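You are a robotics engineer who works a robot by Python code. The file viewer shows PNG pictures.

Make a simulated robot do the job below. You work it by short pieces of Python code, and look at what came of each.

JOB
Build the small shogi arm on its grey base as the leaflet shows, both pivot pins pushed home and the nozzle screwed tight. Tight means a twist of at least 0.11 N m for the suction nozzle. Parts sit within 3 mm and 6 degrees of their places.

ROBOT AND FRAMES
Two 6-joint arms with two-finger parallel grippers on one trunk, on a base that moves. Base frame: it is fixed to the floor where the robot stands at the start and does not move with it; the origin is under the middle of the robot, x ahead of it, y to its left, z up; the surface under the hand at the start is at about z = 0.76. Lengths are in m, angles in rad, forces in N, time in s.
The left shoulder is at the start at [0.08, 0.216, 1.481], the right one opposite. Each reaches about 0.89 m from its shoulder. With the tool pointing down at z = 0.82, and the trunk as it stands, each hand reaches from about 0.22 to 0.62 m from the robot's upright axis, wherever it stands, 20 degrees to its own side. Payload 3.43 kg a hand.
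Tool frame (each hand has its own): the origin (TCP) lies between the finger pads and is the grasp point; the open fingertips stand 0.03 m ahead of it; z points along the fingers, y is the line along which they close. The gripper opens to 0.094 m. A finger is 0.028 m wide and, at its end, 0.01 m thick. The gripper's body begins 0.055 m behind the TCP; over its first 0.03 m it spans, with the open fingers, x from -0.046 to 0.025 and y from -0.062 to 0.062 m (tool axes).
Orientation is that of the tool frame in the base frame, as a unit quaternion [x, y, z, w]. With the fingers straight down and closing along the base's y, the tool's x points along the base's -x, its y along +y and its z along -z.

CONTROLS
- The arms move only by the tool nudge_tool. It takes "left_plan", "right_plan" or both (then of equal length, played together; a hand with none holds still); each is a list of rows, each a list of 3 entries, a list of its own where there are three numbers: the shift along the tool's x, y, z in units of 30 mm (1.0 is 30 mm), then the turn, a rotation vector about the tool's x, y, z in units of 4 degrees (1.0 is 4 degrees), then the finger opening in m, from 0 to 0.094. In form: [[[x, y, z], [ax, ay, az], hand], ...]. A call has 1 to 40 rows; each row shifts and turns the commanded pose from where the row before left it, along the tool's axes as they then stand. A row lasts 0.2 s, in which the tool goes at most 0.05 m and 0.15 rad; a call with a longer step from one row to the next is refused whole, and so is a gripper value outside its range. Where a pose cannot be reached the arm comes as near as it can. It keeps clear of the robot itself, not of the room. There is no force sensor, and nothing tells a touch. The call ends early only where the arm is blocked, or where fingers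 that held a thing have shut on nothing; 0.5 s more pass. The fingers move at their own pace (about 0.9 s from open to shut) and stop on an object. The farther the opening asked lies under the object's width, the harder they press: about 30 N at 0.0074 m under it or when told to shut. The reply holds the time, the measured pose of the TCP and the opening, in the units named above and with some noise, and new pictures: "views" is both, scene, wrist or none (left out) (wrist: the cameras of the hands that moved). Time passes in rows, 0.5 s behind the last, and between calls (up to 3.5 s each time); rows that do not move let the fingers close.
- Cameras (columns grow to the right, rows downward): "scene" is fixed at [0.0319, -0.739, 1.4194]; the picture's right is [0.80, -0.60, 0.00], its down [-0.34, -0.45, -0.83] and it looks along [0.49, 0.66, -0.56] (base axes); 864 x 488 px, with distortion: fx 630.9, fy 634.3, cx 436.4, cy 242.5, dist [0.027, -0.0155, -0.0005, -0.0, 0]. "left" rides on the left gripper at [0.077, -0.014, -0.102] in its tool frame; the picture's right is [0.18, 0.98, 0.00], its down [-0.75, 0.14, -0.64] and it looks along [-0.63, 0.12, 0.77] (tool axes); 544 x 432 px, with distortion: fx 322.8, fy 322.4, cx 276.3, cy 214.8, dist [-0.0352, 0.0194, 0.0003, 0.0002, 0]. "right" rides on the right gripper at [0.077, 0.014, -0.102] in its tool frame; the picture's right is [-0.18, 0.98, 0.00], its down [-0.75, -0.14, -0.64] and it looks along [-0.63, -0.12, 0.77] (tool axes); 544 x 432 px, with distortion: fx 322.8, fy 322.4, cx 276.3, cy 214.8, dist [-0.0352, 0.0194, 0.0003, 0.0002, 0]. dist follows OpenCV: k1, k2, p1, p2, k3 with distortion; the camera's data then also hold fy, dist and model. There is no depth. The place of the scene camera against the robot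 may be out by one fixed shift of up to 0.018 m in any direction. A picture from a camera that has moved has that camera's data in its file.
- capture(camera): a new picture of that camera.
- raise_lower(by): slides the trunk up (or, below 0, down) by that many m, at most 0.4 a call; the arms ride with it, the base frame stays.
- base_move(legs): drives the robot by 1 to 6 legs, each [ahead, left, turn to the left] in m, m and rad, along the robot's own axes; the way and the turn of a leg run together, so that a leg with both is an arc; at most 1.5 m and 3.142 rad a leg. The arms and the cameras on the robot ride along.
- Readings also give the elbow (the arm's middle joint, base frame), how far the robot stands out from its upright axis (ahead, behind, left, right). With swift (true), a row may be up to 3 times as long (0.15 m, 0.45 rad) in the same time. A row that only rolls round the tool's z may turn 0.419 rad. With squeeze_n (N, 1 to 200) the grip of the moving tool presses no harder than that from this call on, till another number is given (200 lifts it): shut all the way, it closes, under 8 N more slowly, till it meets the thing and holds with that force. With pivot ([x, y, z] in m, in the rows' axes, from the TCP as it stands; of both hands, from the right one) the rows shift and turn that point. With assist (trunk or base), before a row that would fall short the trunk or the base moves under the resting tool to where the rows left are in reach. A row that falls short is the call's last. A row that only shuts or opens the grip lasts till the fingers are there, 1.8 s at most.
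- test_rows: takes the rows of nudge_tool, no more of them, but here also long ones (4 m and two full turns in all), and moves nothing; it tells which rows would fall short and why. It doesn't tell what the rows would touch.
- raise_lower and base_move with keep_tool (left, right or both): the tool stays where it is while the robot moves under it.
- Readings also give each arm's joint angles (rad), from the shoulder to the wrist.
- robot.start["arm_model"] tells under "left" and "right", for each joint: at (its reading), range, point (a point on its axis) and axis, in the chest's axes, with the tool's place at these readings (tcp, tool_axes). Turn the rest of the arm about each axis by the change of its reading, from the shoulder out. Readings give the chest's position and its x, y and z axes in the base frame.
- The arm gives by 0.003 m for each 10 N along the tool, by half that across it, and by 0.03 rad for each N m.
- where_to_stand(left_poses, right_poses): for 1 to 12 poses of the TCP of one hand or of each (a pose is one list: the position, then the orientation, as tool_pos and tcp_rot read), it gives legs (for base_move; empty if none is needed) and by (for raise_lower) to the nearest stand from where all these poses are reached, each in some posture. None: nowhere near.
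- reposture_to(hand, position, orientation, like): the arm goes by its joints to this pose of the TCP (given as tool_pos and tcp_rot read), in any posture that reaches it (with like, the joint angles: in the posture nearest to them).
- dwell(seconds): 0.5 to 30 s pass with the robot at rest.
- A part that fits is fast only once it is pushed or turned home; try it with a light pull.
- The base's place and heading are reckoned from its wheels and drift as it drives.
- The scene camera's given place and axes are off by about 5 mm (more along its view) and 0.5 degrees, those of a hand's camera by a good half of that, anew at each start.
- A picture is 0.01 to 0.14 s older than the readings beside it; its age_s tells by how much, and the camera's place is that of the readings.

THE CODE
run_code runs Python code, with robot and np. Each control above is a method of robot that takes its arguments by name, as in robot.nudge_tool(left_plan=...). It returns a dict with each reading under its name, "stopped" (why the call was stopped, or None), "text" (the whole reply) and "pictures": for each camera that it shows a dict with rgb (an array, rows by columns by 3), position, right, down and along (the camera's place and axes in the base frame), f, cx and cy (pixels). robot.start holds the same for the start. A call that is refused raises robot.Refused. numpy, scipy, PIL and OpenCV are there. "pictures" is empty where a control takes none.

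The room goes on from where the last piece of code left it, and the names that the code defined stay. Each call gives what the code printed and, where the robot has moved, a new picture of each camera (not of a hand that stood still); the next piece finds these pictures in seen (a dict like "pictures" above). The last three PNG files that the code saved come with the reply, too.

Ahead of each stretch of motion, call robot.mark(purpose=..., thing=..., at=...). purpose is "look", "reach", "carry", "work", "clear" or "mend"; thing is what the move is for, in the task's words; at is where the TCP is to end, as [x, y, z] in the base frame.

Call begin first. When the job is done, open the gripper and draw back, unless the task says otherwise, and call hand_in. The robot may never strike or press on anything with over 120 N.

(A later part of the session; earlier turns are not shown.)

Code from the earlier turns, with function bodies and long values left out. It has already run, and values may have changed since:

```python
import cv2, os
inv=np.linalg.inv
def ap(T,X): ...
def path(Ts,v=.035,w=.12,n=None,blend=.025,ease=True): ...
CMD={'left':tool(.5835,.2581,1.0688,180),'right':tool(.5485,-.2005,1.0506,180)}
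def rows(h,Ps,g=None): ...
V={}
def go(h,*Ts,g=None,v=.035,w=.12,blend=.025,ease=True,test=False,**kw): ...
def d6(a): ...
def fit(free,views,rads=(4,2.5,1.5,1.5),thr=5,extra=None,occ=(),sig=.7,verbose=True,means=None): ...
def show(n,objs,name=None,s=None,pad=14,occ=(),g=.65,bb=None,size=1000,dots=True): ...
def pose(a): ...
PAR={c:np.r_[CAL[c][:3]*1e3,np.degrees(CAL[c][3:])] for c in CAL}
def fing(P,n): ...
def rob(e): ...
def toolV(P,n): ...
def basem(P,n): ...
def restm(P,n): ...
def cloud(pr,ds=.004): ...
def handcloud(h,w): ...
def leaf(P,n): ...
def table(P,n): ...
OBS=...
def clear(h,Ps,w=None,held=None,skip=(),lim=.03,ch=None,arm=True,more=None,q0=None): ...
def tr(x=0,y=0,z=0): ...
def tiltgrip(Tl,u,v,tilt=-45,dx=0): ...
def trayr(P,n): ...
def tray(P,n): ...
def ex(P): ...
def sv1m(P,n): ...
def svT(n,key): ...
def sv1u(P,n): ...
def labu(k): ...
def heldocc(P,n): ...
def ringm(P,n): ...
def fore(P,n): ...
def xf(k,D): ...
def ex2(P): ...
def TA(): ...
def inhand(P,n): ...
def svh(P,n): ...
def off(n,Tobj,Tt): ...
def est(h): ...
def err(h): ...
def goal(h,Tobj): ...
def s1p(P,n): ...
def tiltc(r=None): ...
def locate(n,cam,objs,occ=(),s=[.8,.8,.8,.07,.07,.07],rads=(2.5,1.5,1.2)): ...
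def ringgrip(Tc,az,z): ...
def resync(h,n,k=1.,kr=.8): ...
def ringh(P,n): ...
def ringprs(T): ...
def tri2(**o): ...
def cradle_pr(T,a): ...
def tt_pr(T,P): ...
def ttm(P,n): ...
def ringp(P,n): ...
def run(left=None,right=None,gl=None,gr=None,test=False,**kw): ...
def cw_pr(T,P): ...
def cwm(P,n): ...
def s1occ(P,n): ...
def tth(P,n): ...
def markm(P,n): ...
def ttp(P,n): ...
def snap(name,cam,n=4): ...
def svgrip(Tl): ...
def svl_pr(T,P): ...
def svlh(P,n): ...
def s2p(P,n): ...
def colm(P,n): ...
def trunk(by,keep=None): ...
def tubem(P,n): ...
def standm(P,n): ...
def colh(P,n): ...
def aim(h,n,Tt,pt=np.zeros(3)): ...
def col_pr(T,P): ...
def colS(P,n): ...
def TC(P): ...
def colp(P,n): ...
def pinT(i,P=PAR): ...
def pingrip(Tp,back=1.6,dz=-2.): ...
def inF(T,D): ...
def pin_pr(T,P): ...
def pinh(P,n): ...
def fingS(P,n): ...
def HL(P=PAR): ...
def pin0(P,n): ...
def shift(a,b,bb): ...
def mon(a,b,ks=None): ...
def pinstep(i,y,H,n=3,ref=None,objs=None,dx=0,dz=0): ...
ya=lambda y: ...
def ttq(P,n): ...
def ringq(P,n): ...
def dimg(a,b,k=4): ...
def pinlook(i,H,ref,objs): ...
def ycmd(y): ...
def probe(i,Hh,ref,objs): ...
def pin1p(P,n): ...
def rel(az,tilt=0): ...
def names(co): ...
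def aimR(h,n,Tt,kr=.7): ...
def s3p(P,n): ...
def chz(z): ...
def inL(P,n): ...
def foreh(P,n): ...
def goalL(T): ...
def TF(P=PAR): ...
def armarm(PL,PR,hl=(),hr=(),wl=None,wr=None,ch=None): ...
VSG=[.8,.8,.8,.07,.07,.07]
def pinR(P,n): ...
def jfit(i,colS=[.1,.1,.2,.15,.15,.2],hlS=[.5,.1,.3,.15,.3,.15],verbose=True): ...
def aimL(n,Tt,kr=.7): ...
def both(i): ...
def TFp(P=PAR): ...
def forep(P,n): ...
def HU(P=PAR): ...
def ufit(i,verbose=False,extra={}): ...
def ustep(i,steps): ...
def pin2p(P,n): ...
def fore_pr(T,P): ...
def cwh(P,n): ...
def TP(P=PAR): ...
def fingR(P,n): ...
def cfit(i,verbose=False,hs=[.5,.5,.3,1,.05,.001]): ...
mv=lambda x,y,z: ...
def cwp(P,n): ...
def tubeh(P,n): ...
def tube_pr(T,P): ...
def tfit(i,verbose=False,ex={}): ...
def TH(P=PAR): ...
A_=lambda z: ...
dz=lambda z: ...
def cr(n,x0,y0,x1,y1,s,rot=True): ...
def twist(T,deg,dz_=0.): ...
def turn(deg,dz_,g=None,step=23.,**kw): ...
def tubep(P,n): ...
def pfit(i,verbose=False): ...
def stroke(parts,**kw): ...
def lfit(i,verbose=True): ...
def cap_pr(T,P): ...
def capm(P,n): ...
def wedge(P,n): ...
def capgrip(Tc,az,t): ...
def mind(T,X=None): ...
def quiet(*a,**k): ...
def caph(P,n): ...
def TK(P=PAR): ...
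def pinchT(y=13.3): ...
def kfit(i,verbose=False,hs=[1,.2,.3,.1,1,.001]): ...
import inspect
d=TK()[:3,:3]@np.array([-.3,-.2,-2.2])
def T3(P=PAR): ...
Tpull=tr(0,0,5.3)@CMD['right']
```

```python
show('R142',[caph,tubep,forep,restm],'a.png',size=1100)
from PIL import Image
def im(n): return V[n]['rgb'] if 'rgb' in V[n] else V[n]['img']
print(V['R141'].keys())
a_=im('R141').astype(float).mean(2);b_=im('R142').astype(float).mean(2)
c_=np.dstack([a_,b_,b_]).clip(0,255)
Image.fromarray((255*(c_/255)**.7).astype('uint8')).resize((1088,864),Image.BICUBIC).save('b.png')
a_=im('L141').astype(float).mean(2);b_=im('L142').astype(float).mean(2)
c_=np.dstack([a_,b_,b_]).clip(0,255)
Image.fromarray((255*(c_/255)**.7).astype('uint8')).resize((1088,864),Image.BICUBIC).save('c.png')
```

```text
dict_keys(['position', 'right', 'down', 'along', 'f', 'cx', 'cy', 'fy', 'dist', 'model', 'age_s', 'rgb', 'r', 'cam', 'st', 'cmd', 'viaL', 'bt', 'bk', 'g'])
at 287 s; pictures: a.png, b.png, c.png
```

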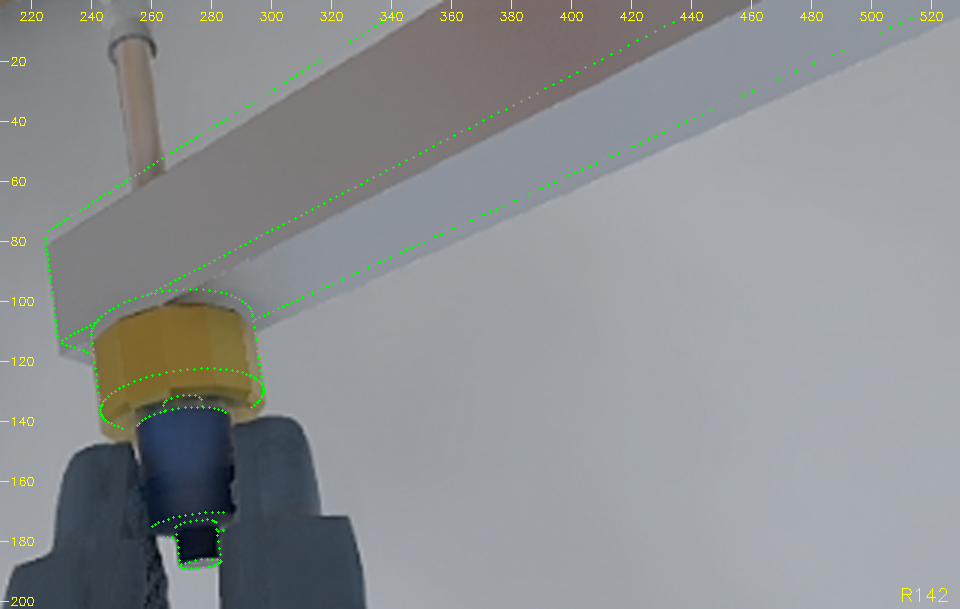

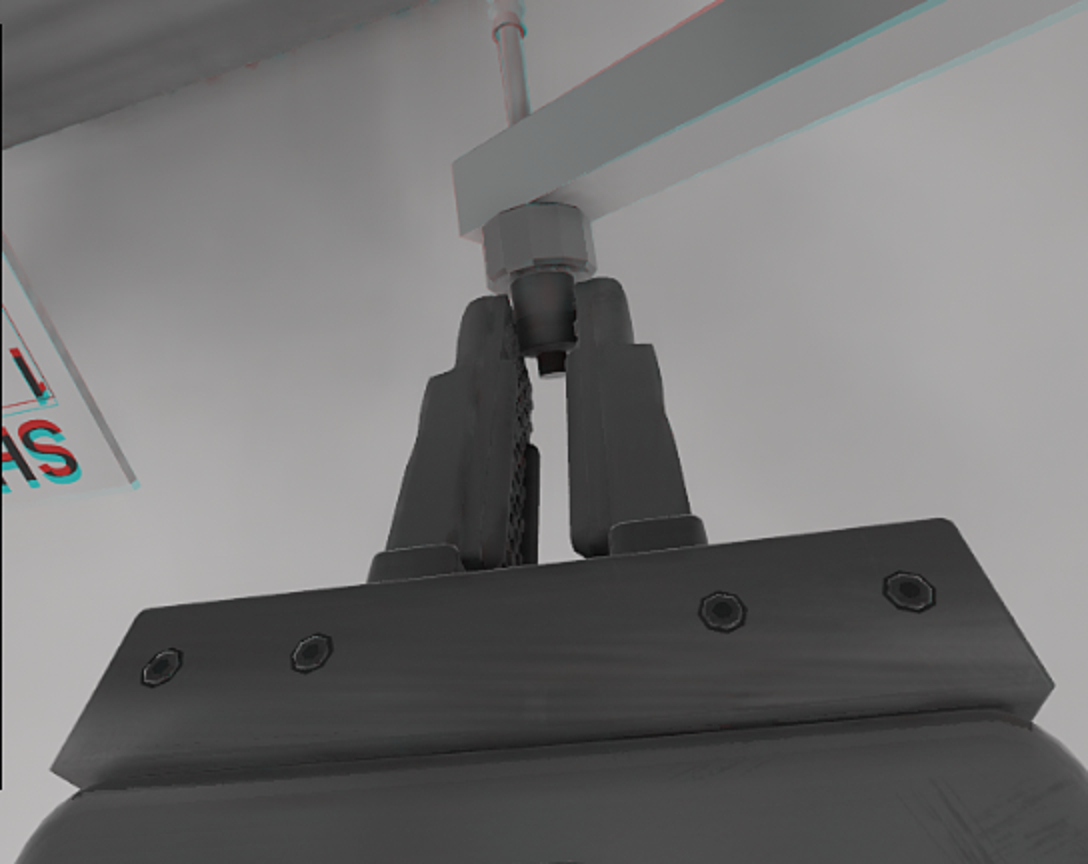

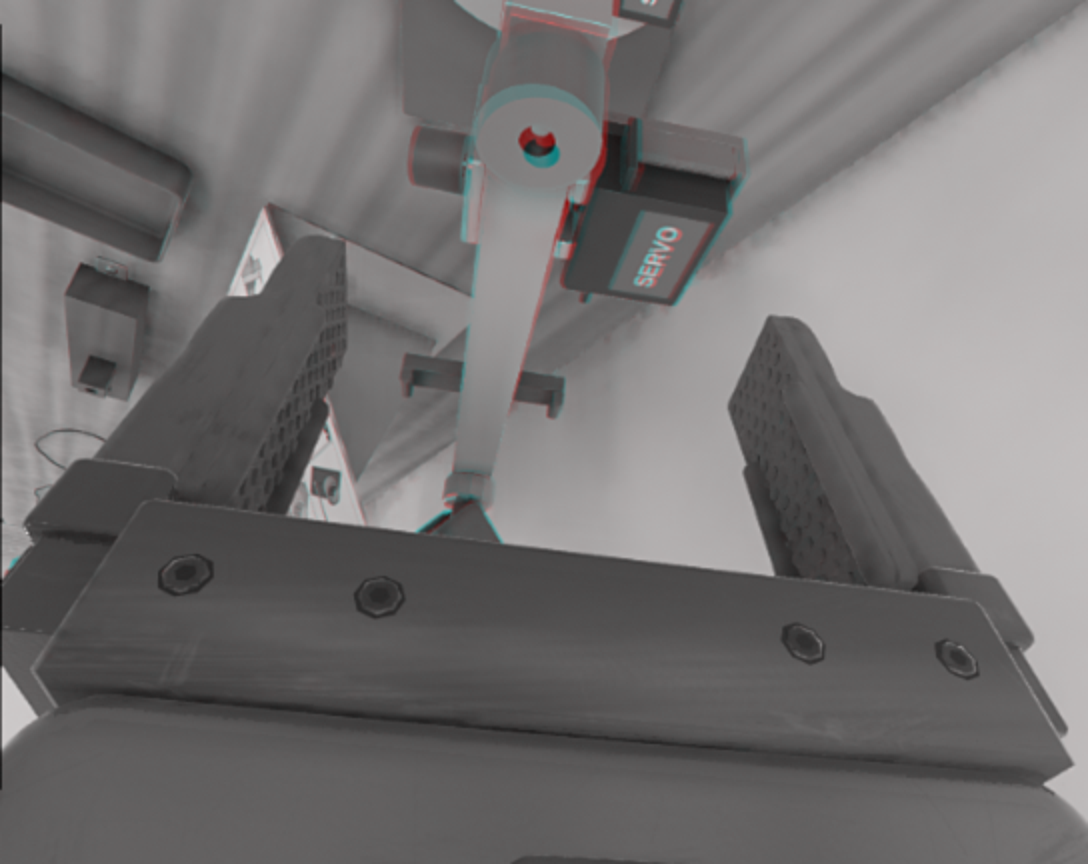

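```python
ims=[]
for n in ['L137','L139','L140','L141','L142']:
    x=im(n)[0:170,190:385].astype(float);x=(255*(x/255)**.65).astype('uint8')
    ims.append(cv2.resize(x,None,fx=3,fy=3,interpolation=cv2.INTER_CUBIC))
ims.append(ims[0]*0)
Image.fromarray(np.vstack([np.hstack(ims[:3]),np.hstack(ims[3:])])).save('a.png')
show('L142',[cwp,pin2p,colp,forep,s3p],'b.png',bb=(190,0,385,170),size=1100)
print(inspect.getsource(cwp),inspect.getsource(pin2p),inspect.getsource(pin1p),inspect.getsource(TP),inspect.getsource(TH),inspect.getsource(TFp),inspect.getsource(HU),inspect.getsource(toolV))
print({k:PAR[k].round(2) for k in PAR if not k.startswith('v')})
```

```text
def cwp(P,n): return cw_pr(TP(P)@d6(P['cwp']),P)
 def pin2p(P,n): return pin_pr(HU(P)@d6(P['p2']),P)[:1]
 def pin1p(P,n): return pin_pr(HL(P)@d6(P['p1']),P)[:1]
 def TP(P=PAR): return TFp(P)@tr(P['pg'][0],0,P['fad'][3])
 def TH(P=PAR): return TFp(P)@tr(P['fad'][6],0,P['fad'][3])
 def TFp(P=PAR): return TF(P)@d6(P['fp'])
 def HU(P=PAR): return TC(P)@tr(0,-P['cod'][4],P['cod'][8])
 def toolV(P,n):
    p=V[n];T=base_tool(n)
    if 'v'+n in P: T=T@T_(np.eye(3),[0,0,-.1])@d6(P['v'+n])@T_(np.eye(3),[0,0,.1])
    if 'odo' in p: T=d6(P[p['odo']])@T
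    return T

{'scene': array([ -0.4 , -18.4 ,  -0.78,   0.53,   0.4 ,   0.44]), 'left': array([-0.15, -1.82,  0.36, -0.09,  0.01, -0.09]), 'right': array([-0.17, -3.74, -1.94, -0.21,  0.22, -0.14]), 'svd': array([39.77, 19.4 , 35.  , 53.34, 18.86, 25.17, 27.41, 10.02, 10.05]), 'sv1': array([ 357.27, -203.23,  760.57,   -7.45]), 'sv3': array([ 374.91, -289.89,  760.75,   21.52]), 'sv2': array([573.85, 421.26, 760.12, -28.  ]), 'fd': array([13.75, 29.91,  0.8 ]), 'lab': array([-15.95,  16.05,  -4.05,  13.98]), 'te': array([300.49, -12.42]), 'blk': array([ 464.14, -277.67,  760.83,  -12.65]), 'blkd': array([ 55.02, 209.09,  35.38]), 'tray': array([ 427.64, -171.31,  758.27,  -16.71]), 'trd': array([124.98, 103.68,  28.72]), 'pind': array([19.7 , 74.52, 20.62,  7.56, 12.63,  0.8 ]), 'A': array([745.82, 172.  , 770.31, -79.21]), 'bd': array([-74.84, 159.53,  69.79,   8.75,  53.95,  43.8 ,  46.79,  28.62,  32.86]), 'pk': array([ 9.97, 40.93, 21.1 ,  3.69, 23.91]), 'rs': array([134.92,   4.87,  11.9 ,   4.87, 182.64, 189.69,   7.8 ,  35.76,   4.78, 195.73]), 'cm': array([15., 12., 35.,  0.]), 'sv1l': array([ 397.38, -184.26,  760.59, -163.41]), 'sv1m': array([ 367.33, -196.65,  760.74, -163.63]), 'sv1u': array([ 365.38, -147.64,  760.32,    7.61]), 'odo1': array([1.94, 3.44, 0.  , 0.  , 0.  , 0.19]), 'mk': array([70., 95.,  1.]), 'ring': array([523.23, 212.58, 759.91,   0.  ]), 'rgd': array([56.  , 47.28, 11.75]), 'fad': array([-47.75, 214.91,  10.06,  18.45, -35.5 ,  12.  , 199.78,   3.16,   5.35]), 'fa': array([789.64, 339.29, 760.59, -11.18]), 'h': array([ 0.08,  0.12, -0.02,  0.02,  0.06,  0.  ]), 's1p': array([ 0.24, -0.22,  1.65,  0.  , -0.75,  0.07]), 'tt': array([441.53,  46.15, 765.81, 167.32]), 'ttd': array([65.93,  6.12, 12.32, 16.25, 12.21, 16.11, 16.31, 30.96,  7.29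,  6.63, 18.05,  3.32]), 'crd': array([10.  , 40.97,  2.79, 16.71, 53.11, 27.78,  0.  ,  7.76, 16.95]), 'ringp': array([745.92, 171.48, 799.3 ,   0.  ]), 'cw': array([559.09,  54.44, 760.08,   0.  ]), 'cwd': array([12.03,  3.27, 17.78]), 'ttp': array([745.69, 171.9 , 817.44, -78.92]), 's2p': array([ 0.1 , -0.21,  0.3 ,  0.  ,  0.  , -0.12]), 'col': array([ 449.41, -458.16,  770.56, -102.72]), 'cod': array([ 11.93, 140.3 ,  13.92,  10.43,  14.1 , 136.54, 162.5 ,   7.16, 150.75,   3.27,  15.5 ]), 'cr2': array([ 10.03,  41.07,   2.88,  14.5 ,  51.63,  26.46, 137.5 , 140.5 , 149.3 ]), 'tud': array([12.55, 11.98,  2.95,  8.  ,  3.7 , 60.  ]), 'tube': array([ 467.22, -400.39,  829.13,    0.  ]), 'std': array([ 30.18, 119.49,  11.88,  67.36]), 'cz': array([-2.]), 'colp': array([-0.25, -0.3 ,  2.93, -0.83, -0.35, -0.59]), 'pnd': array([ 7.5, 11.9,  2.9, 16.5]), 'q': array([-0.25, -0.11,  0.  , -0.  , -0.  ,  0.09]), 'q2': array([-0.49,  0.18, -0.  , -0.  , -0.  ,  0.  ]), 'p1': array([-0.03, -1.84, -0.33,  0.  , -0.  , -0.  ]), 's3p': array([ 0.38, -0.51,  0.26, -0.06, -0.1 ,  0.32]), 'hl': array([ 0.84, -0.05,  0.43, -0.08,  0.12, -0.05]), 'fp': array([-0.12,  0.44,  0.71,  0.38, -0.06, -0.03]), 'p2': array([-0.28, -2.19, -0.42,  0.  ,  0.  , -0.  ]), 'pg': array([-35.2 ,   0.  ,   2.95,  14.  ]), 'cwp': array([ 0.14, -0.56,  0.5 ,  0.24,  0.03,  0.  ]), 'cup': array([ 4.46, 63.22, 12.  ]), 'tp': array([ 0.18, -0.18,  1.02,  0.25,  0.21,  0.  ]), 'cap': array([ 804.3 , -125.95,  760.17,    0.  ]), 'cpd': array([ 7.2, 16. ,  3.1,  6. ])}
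at 287 s; pictures: a.png, b.png
```

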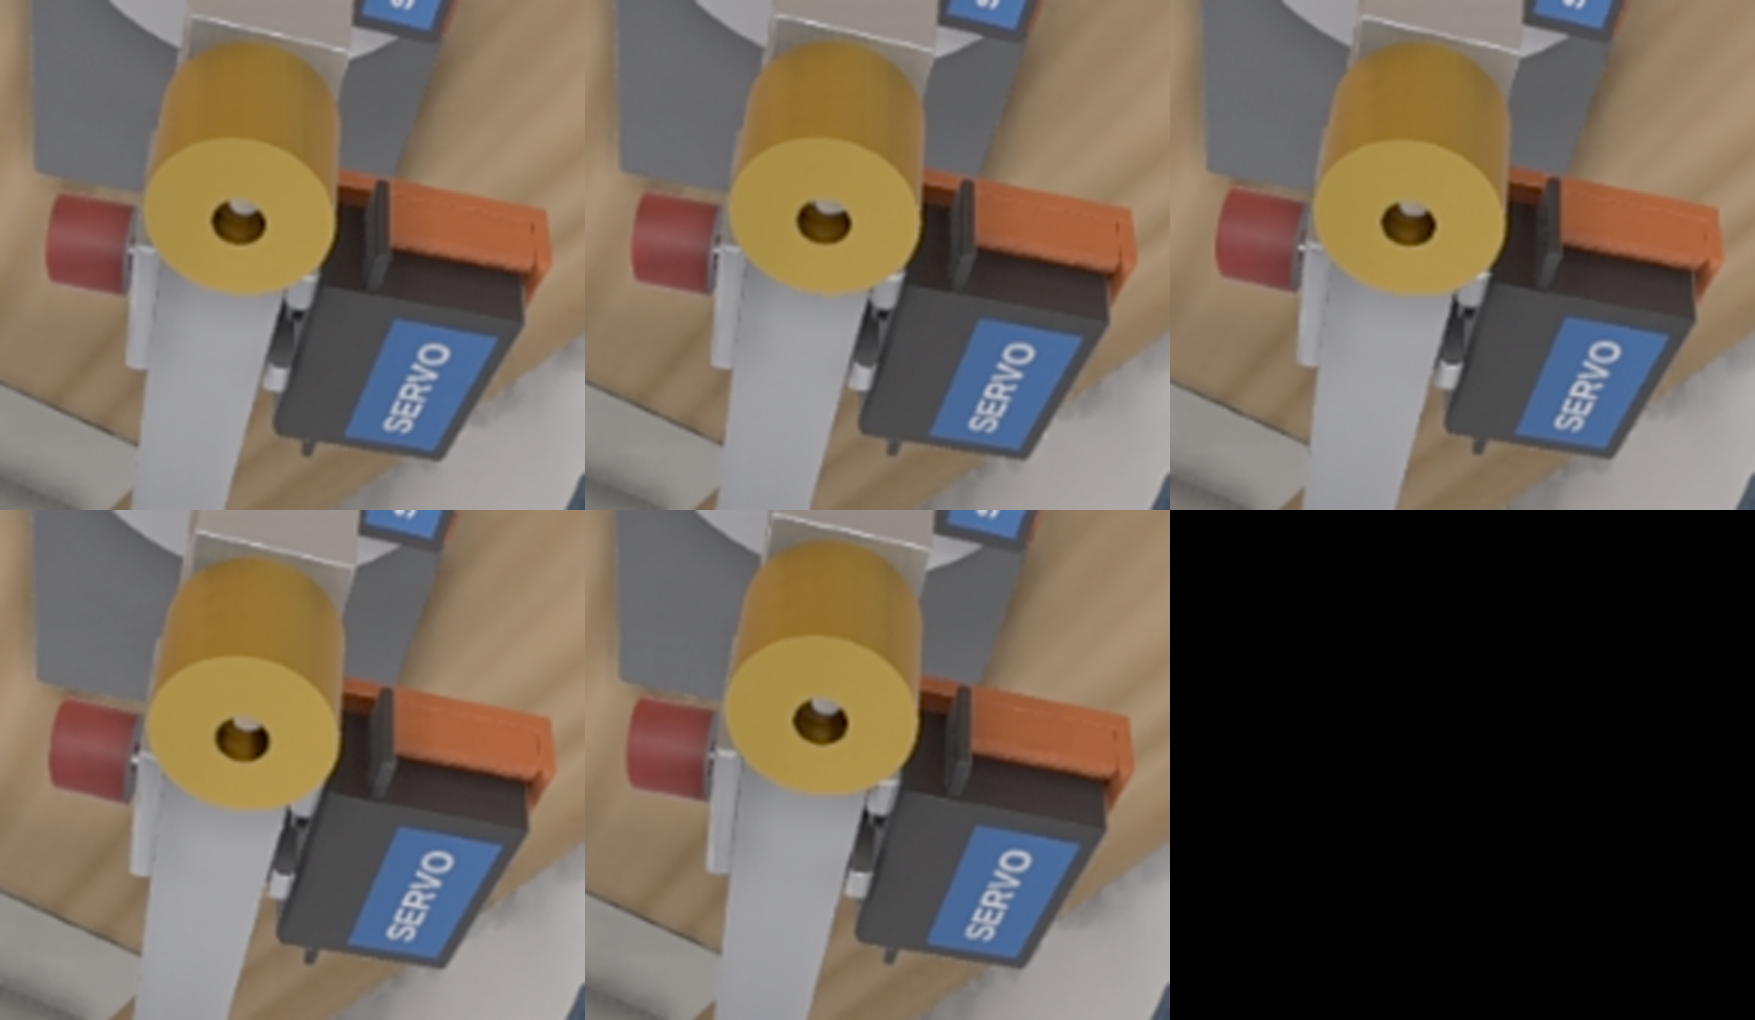

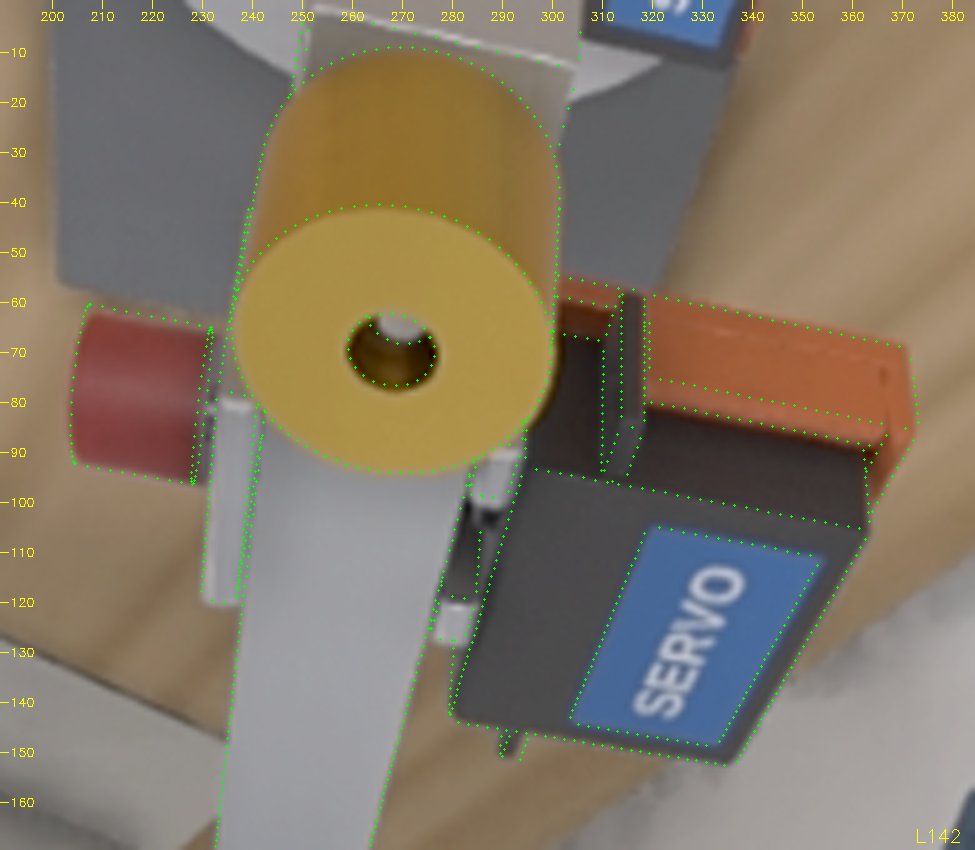

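```python
fit({'vL142':VSG,'colp':[.05,.05,.05,.5,.5,.3],'fp':[.3,.3,.1,.3,.3,.5],'p2':[.3,1,.3,.001,.001,.001],'cwp':[.3,.3,.1,.3,.3,.001],'s3p':[.2,.2,.1,.3,.3,.3]},{'L142':[colp,s3p,forep,restm,tubep,basem,cwp,pin2p,ttp,s2p]},occ=[fing,fingR,caph],rads=(3,2,1.5,1.2),verbose=False)
print({k:PAR[k].round(2) for k in ['vL142','colp','fp','p2','cwp','s3p']})
off(0,TH(),TA());off(0,TFp(),TA());off(0,TC(PAR),TA());off(0,TP(),TA())
show('L142',[colp,s3p,forep,restm,tubep,basem,cwp,pin2p,ttp,s2p],'a.png',bb=(170,0,400,270),size=1100)
print(CMD['right'][:3,3],CMD['left'][:3,3],(toolV(PAR,'L142')-CMD['left'])[:3,3]*1e3)
print(OBS.keys())
```

```text
{'vL142': array([ 0.24,  0.02, -0.07, -0.01,  0.04,  0.04]), 'colp': array([-0.25, -0.31,  2.91, -0.8 , -0.37, -0.59]), 'fp': array([-0.02,  0.36,  0.69,  0.3 ,  0.01,  0.01]), 'p2': array([-0.38, -2.06, -0.52,  0.  ,  0.  , -0.  ]), 'cwp': array([ 0.21, -0.37,  0.5 ,  0.17,  0.16,  0.  ]), 's3p': array([ 0.25, -0.7 ,  0.22,  0.  ,  0.03,  0.38])}
offset in target frame mm [198.55   1.05 211.42] deg [-0.5  -0.36 -0.29]
offset in target frame mm [ -1.11   1.88 191.71] deg [-0.5  -0.36 -0.29]
offset in target frame mm [-0.18 -0.45 50.04] deg [-0.8  -0.37 -0.3 ]
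offset in target frame mm [-36.42   2.22 209.94] deg [-0.5  -0.36 -0.29]
[ 0.7694 -0.018   1.0305] [0.7582 0.1832 1.041 ] [-1.2372  0.3946 -0.6354]
dict_keys(['table', 'leaf', 'tray', 'blk', 'base', 'rest', 's1', 'ring', 'tt', 's2', 'col', 'p1', 's3', 'fore', 'p2', 'cw', 'tube', 'wedge'])
at 287 s; pictures: a.png
```

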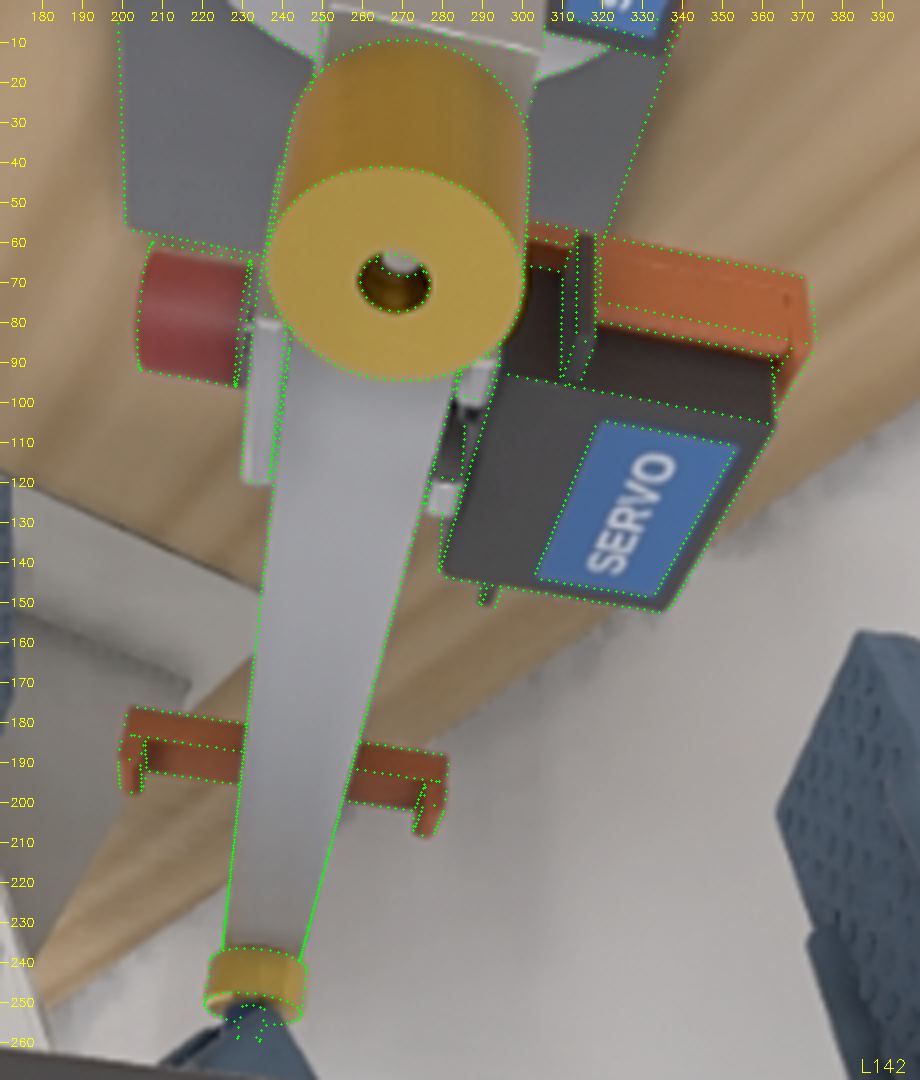

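```python
Tdn=tr(*(TA()[:3,:3]@np.array([.7,-.4,-2.6])))@CMD['right']
Tm_=tr(0,0,25)@Tdn@tr(0,0,-15)
Tout=tr(0,0,70)@Tdn@tr(0,0,-70)
P1_=path([CMD['right'],Tdn],v=.0015,ease=False)
P2_=path([Tdn,Tm_,Tout],v=.03)
Ps=P1_+[Tdn]+P2_
gs=[0.]*len(P1_)+[.036]+[.036]*len(P2_)
print(quiet('right',P2_,w=.036,lim=.03))
print(armarm([CMD['left']]*len(P2_),P2_,None,None,.094,.036))
run(right=Ps,gr=gs,test=True)
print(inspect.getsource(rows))
```

```text
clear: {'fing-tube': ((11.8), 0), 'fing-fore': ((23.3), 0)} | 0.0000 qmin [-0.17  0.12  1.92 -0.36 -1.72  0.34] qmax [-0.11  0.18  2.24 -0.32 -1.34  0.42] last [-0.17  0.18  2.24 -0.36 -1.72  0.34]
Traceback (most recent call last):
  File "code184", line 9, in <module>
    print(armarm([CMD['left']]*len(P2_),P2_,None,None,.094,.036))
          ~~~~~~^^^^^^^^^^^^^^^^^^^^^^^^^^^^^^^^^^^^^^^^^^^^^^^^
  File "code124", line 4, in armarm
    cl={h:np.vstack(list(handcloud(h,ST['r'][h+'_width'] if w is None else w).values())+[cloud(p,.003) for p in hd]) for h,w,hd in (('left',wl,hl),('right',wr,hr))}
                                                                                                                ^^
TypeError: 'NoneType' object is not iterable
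at 287 s; pictures: none, as the robot has not moved
```

```python
print(armarm([CMD['left']]*len(P2_),P2_,[],[],.094,.036))
tx=run(right=Ps,gr=gs,test=True)
```

```text
hand-hand 96.4 @2, arm 122.1 @0
0.09636264803347044
every row is in reach
at 287 s; pictures: scene
```

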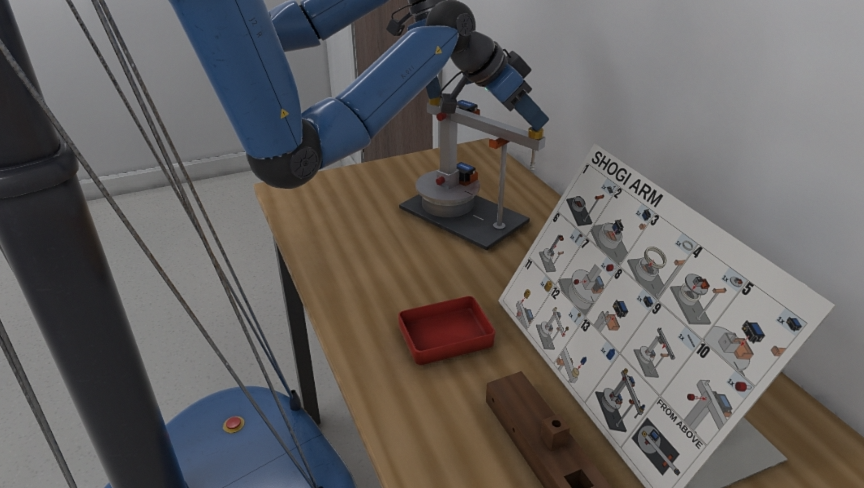

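```python
robot.mark(purpose='clear',thing='blue cap (leaflet step 13)',at=[float(x) for x in Tout[:3,3]])
r=run(right=Ps,gr=gs)
snap('L143','left');snap('R143','right');snap('S143','scene')
def afit(n):
    fit({'v'+n:VSG,'colp':[.05,.05,.05,.5,.5,.3],'fp':[.3,.3,.1,.3,.5,.5],'p2':[.3,1,.3,.001,.001,.001],'cwp':[.3,.3,.1,.3,.3,.001],'s3p':[.2,.2,.1,.3,.3,.3]},{n:[colp,s3p,forep,restm,tubep,basem,cwp,pin2p,ttp,s2p]},occ=[fing],rads=(4,3,2,1.5,1.2),verbose=False)
    print({k:PAR[k].round(2).tolist() for k in ['v'+n,'colp','fp','p2','cwp','s3p']})
    off(0,TH(),TA());off(0,TFp(),TA());off(0,TP(),TA())
afit('L143')
show('L143',[colp,s3p,forep,restm,tubep,basem,cwp,pin2p,ttp,s2p],'a.png',bb=(170,0,400,280),size=1100)
show('S143',[],'b.png',bb=(390,80,570,255),size=1100,dots=False)
```

```text
right rows 10 [ 0.7243 -0.0028  1.1475] az 160.25 zdir [ 0.6495 -0.2304 -0.7246] err mm [ 0.8 -0.5 -0.9] rot [0.13 0.2  0.21] w 0.0357 q [-0.168, 0.183, 0.0, 2.241, -0.351, -1.721, 0.339]
t 290.2 chest [0.1763, 0.2023, 1.4306] stopped None
{'vL143': [0.24, -0.07, -0.06, -0.02, 0.05, 0.03], 'colp': [-0.26, -0.31, 2.9, -0.86, -0.22, -0.68], 'fp': [0.04, 0.33, 0.68, 0.38, 0.34, -0.09], 'p2': [-0.38, -1.91, -0.54, 0.0, 0.0, -0.0], 'cwp': [0.24, -0.35, 0.51, 0.3, 0.17, 0.0], 's3p': [0.2, -0.63, 0.23, -0.08, 0.12, 0.4]}
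offset in target frame mm [199.14   0.46 209.74] deg [-0.47  0.12 -0.48]
offset in target frame mm [ -0.68   1.99 191.69] deg [-0.47  0.12 -0.48]
offset in target frame mm [-35.84   2.44 210.22] deg [-0.47  0.12 -0.48]
at 290 s; pictures: scene, right, a.png, b.png
```

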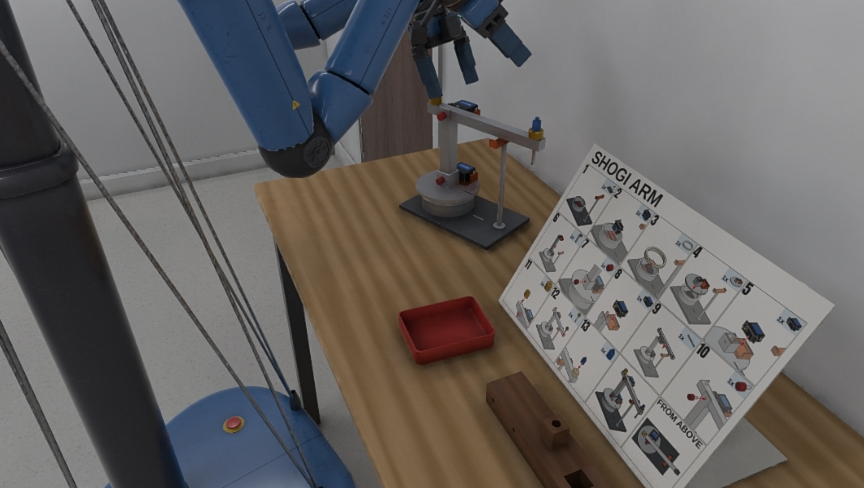

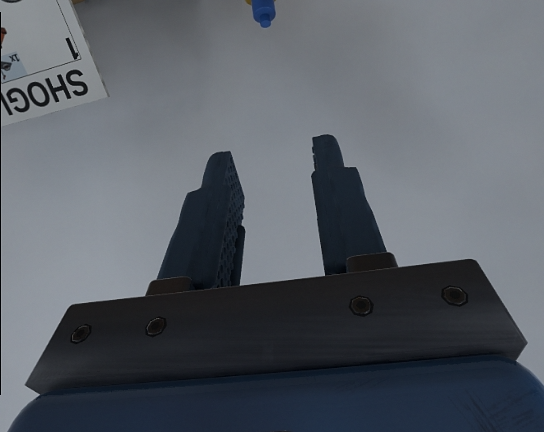

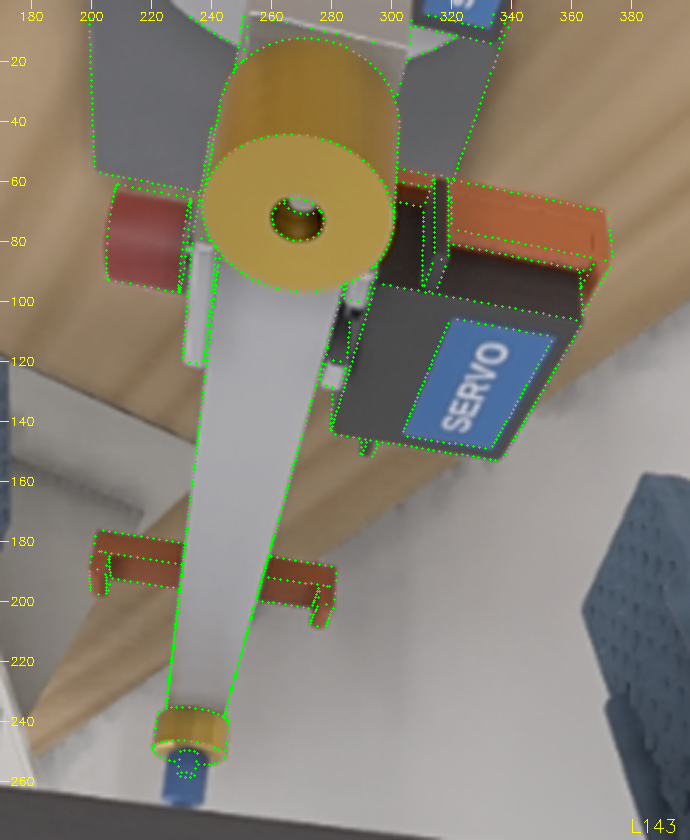

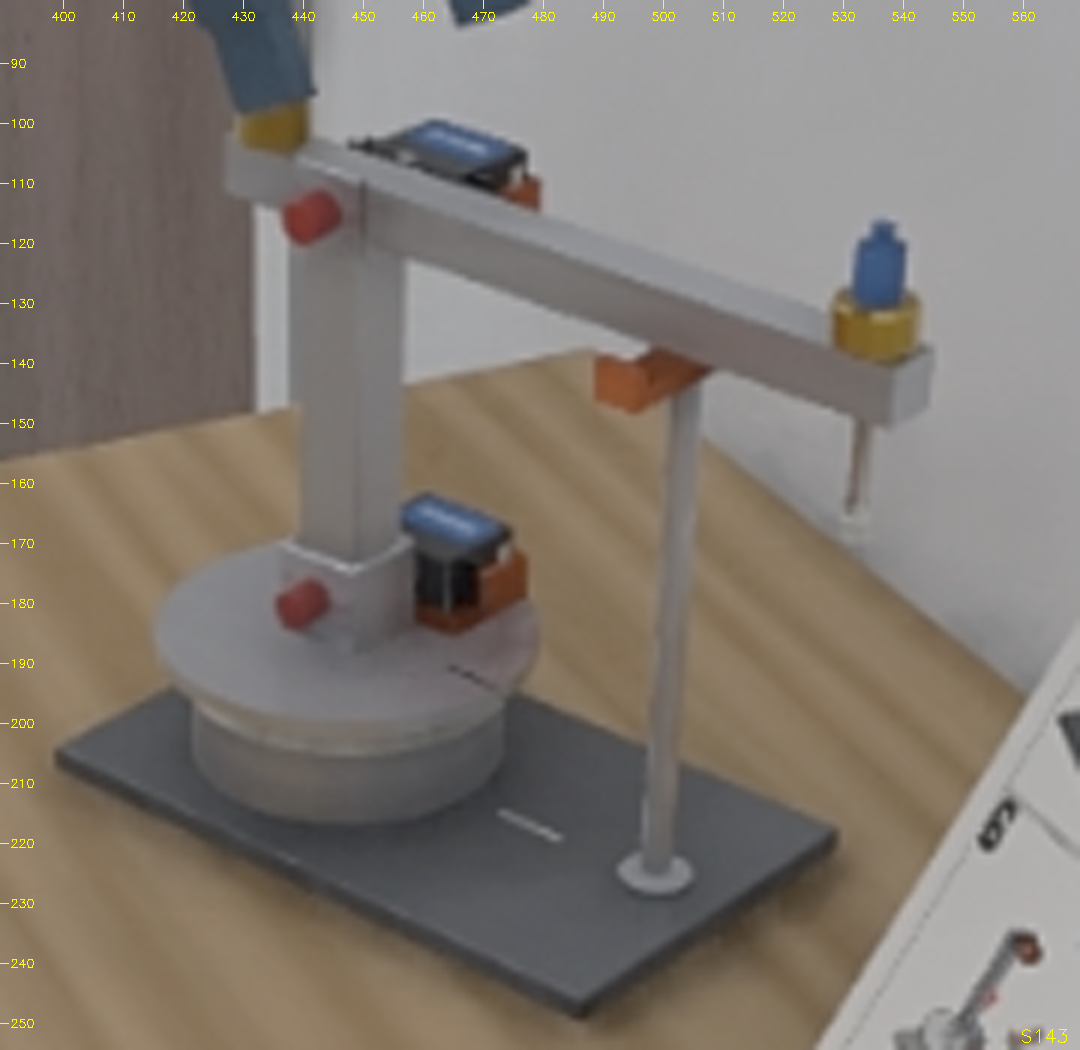

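```python
c_=pose(PAR['ttp'])
ph=ap(inv(c_)@HU()@d6(PAR['p2']),np.array([0,-PAR['pnd'][1]*1e-3,0]))*1e3
bw=ap(inv(c_)@TC(PAR),np.array([0,PAR['cr2'][4],146])*1e-3)*1e3
print(ph,bw,(ph[1]+bw[1])/2,bw[1]-ph[1])
C_old=CMD['left'].copy()
resync('left','L143')
print((CMD['left']-C_old)[:3,3]*1e3)
Pd=path([CMD['left'],pinchT(14.5)],v=.015)
print(quiet('left',Pd,w=.094,lim=.02))
print(quiet('left',[pinchT(14.5)],w=.084,lim=.02))
show('L143',[],'a.png',bb=(195,50,250,125),size=900,dots=False)
```

```text
[ -1.534  -25.9612 153.5139] [ -0.1861  53.4952 148.1157] 13.76695821476301 79.4564094143692
[-1.4484  0.4431 -0.62  ]
clear: {'fing-col': ((4.7), 3), 'fing-p2': ((6.4), 5), 'fing-s3': ((8.8), 2)} | 0.0000 qmin [-0.3   0.46  1.39  0.38 -1.75 -1.01] qmax [-0.3   0.48  1.5   0.39 -1.63 -0.96] last [-0.3   0.46  1.39  0.38 -1.63 -1.01]
clear: {'fing-col': ((-0.0), 0), 'fing-p2': ((1.4), 0), 'fing-s3': ((4.2), 0), 'fing-cw': ((18.4), 0), 'fing-fore': ((19.4), 0)} | 0.0000 qmin [-0.3   0.46  1.39  0.38 -1.63 -1.01] qmax [-0.3   0.46  1.39  0.38 -1.63 -1.01] last [-0.3   0.46  1.39  0.38 -1.63 -1.01]
at 290 s; pictures: a.png
```

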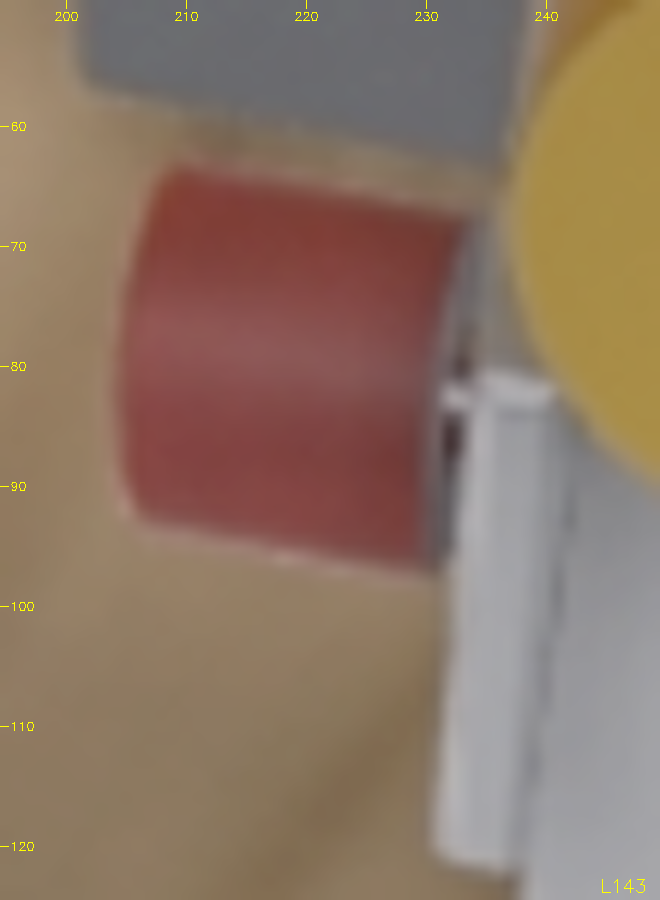

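```python
robot.mark(purpose='mend',thing='upper pivot pin',at=[float(x) for x in pinchT(14)[:3,3]])
r=go('left',pinchT(14.7),v=.015)
snap('L144','left')
fit({'vL144':VSG},{'L144':[colp,s3p,forep,restm,tubep,basem,cwp,pin2p,ttp,s2p]},occ=[fing],rads=(6,4,3,2,1.5),verbose=False)
print(PAR['vL144'].round(2));off(0,toolV(PAR,'L144'),pinchT(15.2))
show('L144',[colp,s3p,forep,restm,tubep,basem,cwp,pin2p,ttp,s2p,fing],'a.png',bb=(60,0,500,320),size=1300)
```

```text
left rows 6 [0.7605 0.1842 0.9891] az 101.16 zdir [ 0.0835 -0.415  -0.906 ] err mm [2.1 0.9 0.1] rot [-0.02 -0.1   0.08] w 0.0938 q [-0.304, 0.459, 0.0, 1.395, 0.379, -1.628, -1.009]
t 291.7 chest [0.1763, 0.2024, 1.4306] stopped None
[ 0.48 -0.78  0.14  0.03  0.07 -0.01]
offset in target frame mm [-0.05 -0.37  0.04] deg [-0.15  0.11 -0.05]
at 292 s; pictures: scene, left, a.png
```

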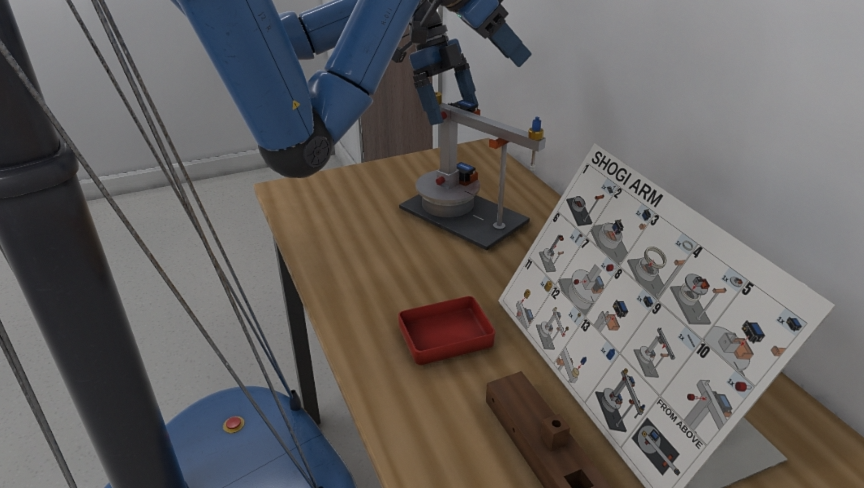

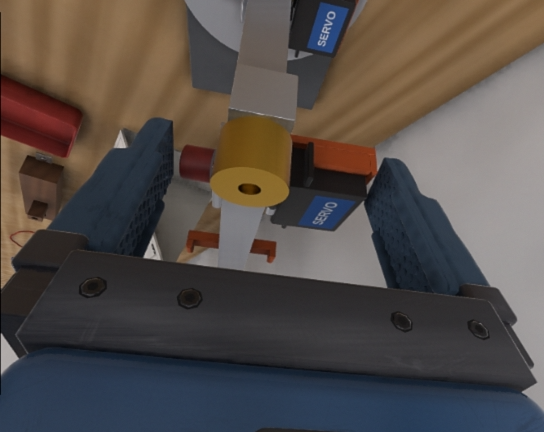

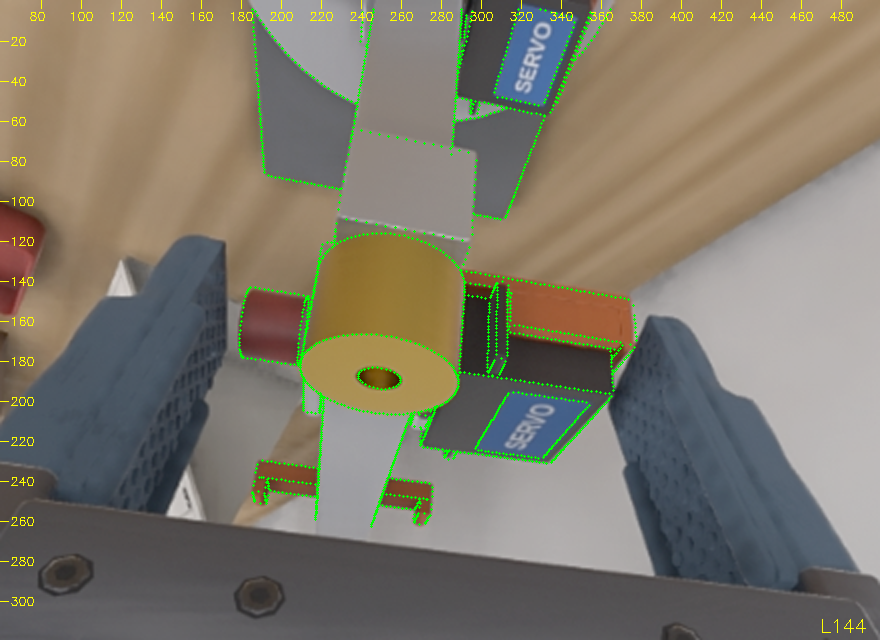

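```python
Tsh=CMD['left']@tr(0,-1.3,0)
r=run(left=[CMD['left'].copy(),Tsh],gl=[.066,.066],squeeze_n=20)
snap('L145','left');afit('L145');off(0,toolV(PAR,'L145'),pinchT(15.2))
show('L145',[colp,s3p,forep,restm,tubep,basem,cwp,pin2p,ttp,s2p],'a.png',bb=(150,0,420,280),size=1200)
ims=[cv2.resize((255*(im(n)[130:215,165:240]/255.)**.6).astype('uint8'),None,fx=8,fy=8,interpolation=cv2.INTER_CUBIC) for n in ['L144','L145']]
Image.fromarray(np.hstack(ims)).save('b.png')
```

```text
left rows 2 [0.7583 0.1836 0.9892] az 101.30 zdir [ 0.0883 -0.4184 -0.9039] err mm [1.1 0.6 0.2] rot [-0.25 -0.35  0.21] w 0.0803 q [-0.302, 0.454, 0.0, 1.403, 0.382, -1.625, -1.011]
t 297.4 chest [0.1765, 0.2024, 1.4306] stopped None
{'vL145': [0.66, -0.09, 0.01, -0.03, 0.05, 0.02], 'colp': [-0.26, -0.32, 2.9, -0.51, -0.17, -0.54], 'fp': [-0.09, 0.22, 0.65, 0.38, 0.3, 0.18], 'p2': [-0.26, -1.11, -0.55, 0.0, 0.0, -0.0], 'cwp': [0.12, -0.21, 0.49, 0.31, 0.2, 0.0], 's3p': [-0.07, -0.81, 0.13, -0.16, -0.01, 0.31]}
offset in target frame mm [199.13   0.81 209.65] deg [-0.13  0.13 -0.08]
offset in target frame mm [ -0.69   1.03 191.66] deg [-0.13  0.13 -0.08]
offset in target frame mm [-35.85   1.12 210.2 ] deg [-0.13  0.13 -0.08]
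offset in target frame mm [ 0.15 -0.73 -0.65] deg [-0.46 -0.23  0.03]
at 298 s; pictures: scene, left, a.png, b.png
```

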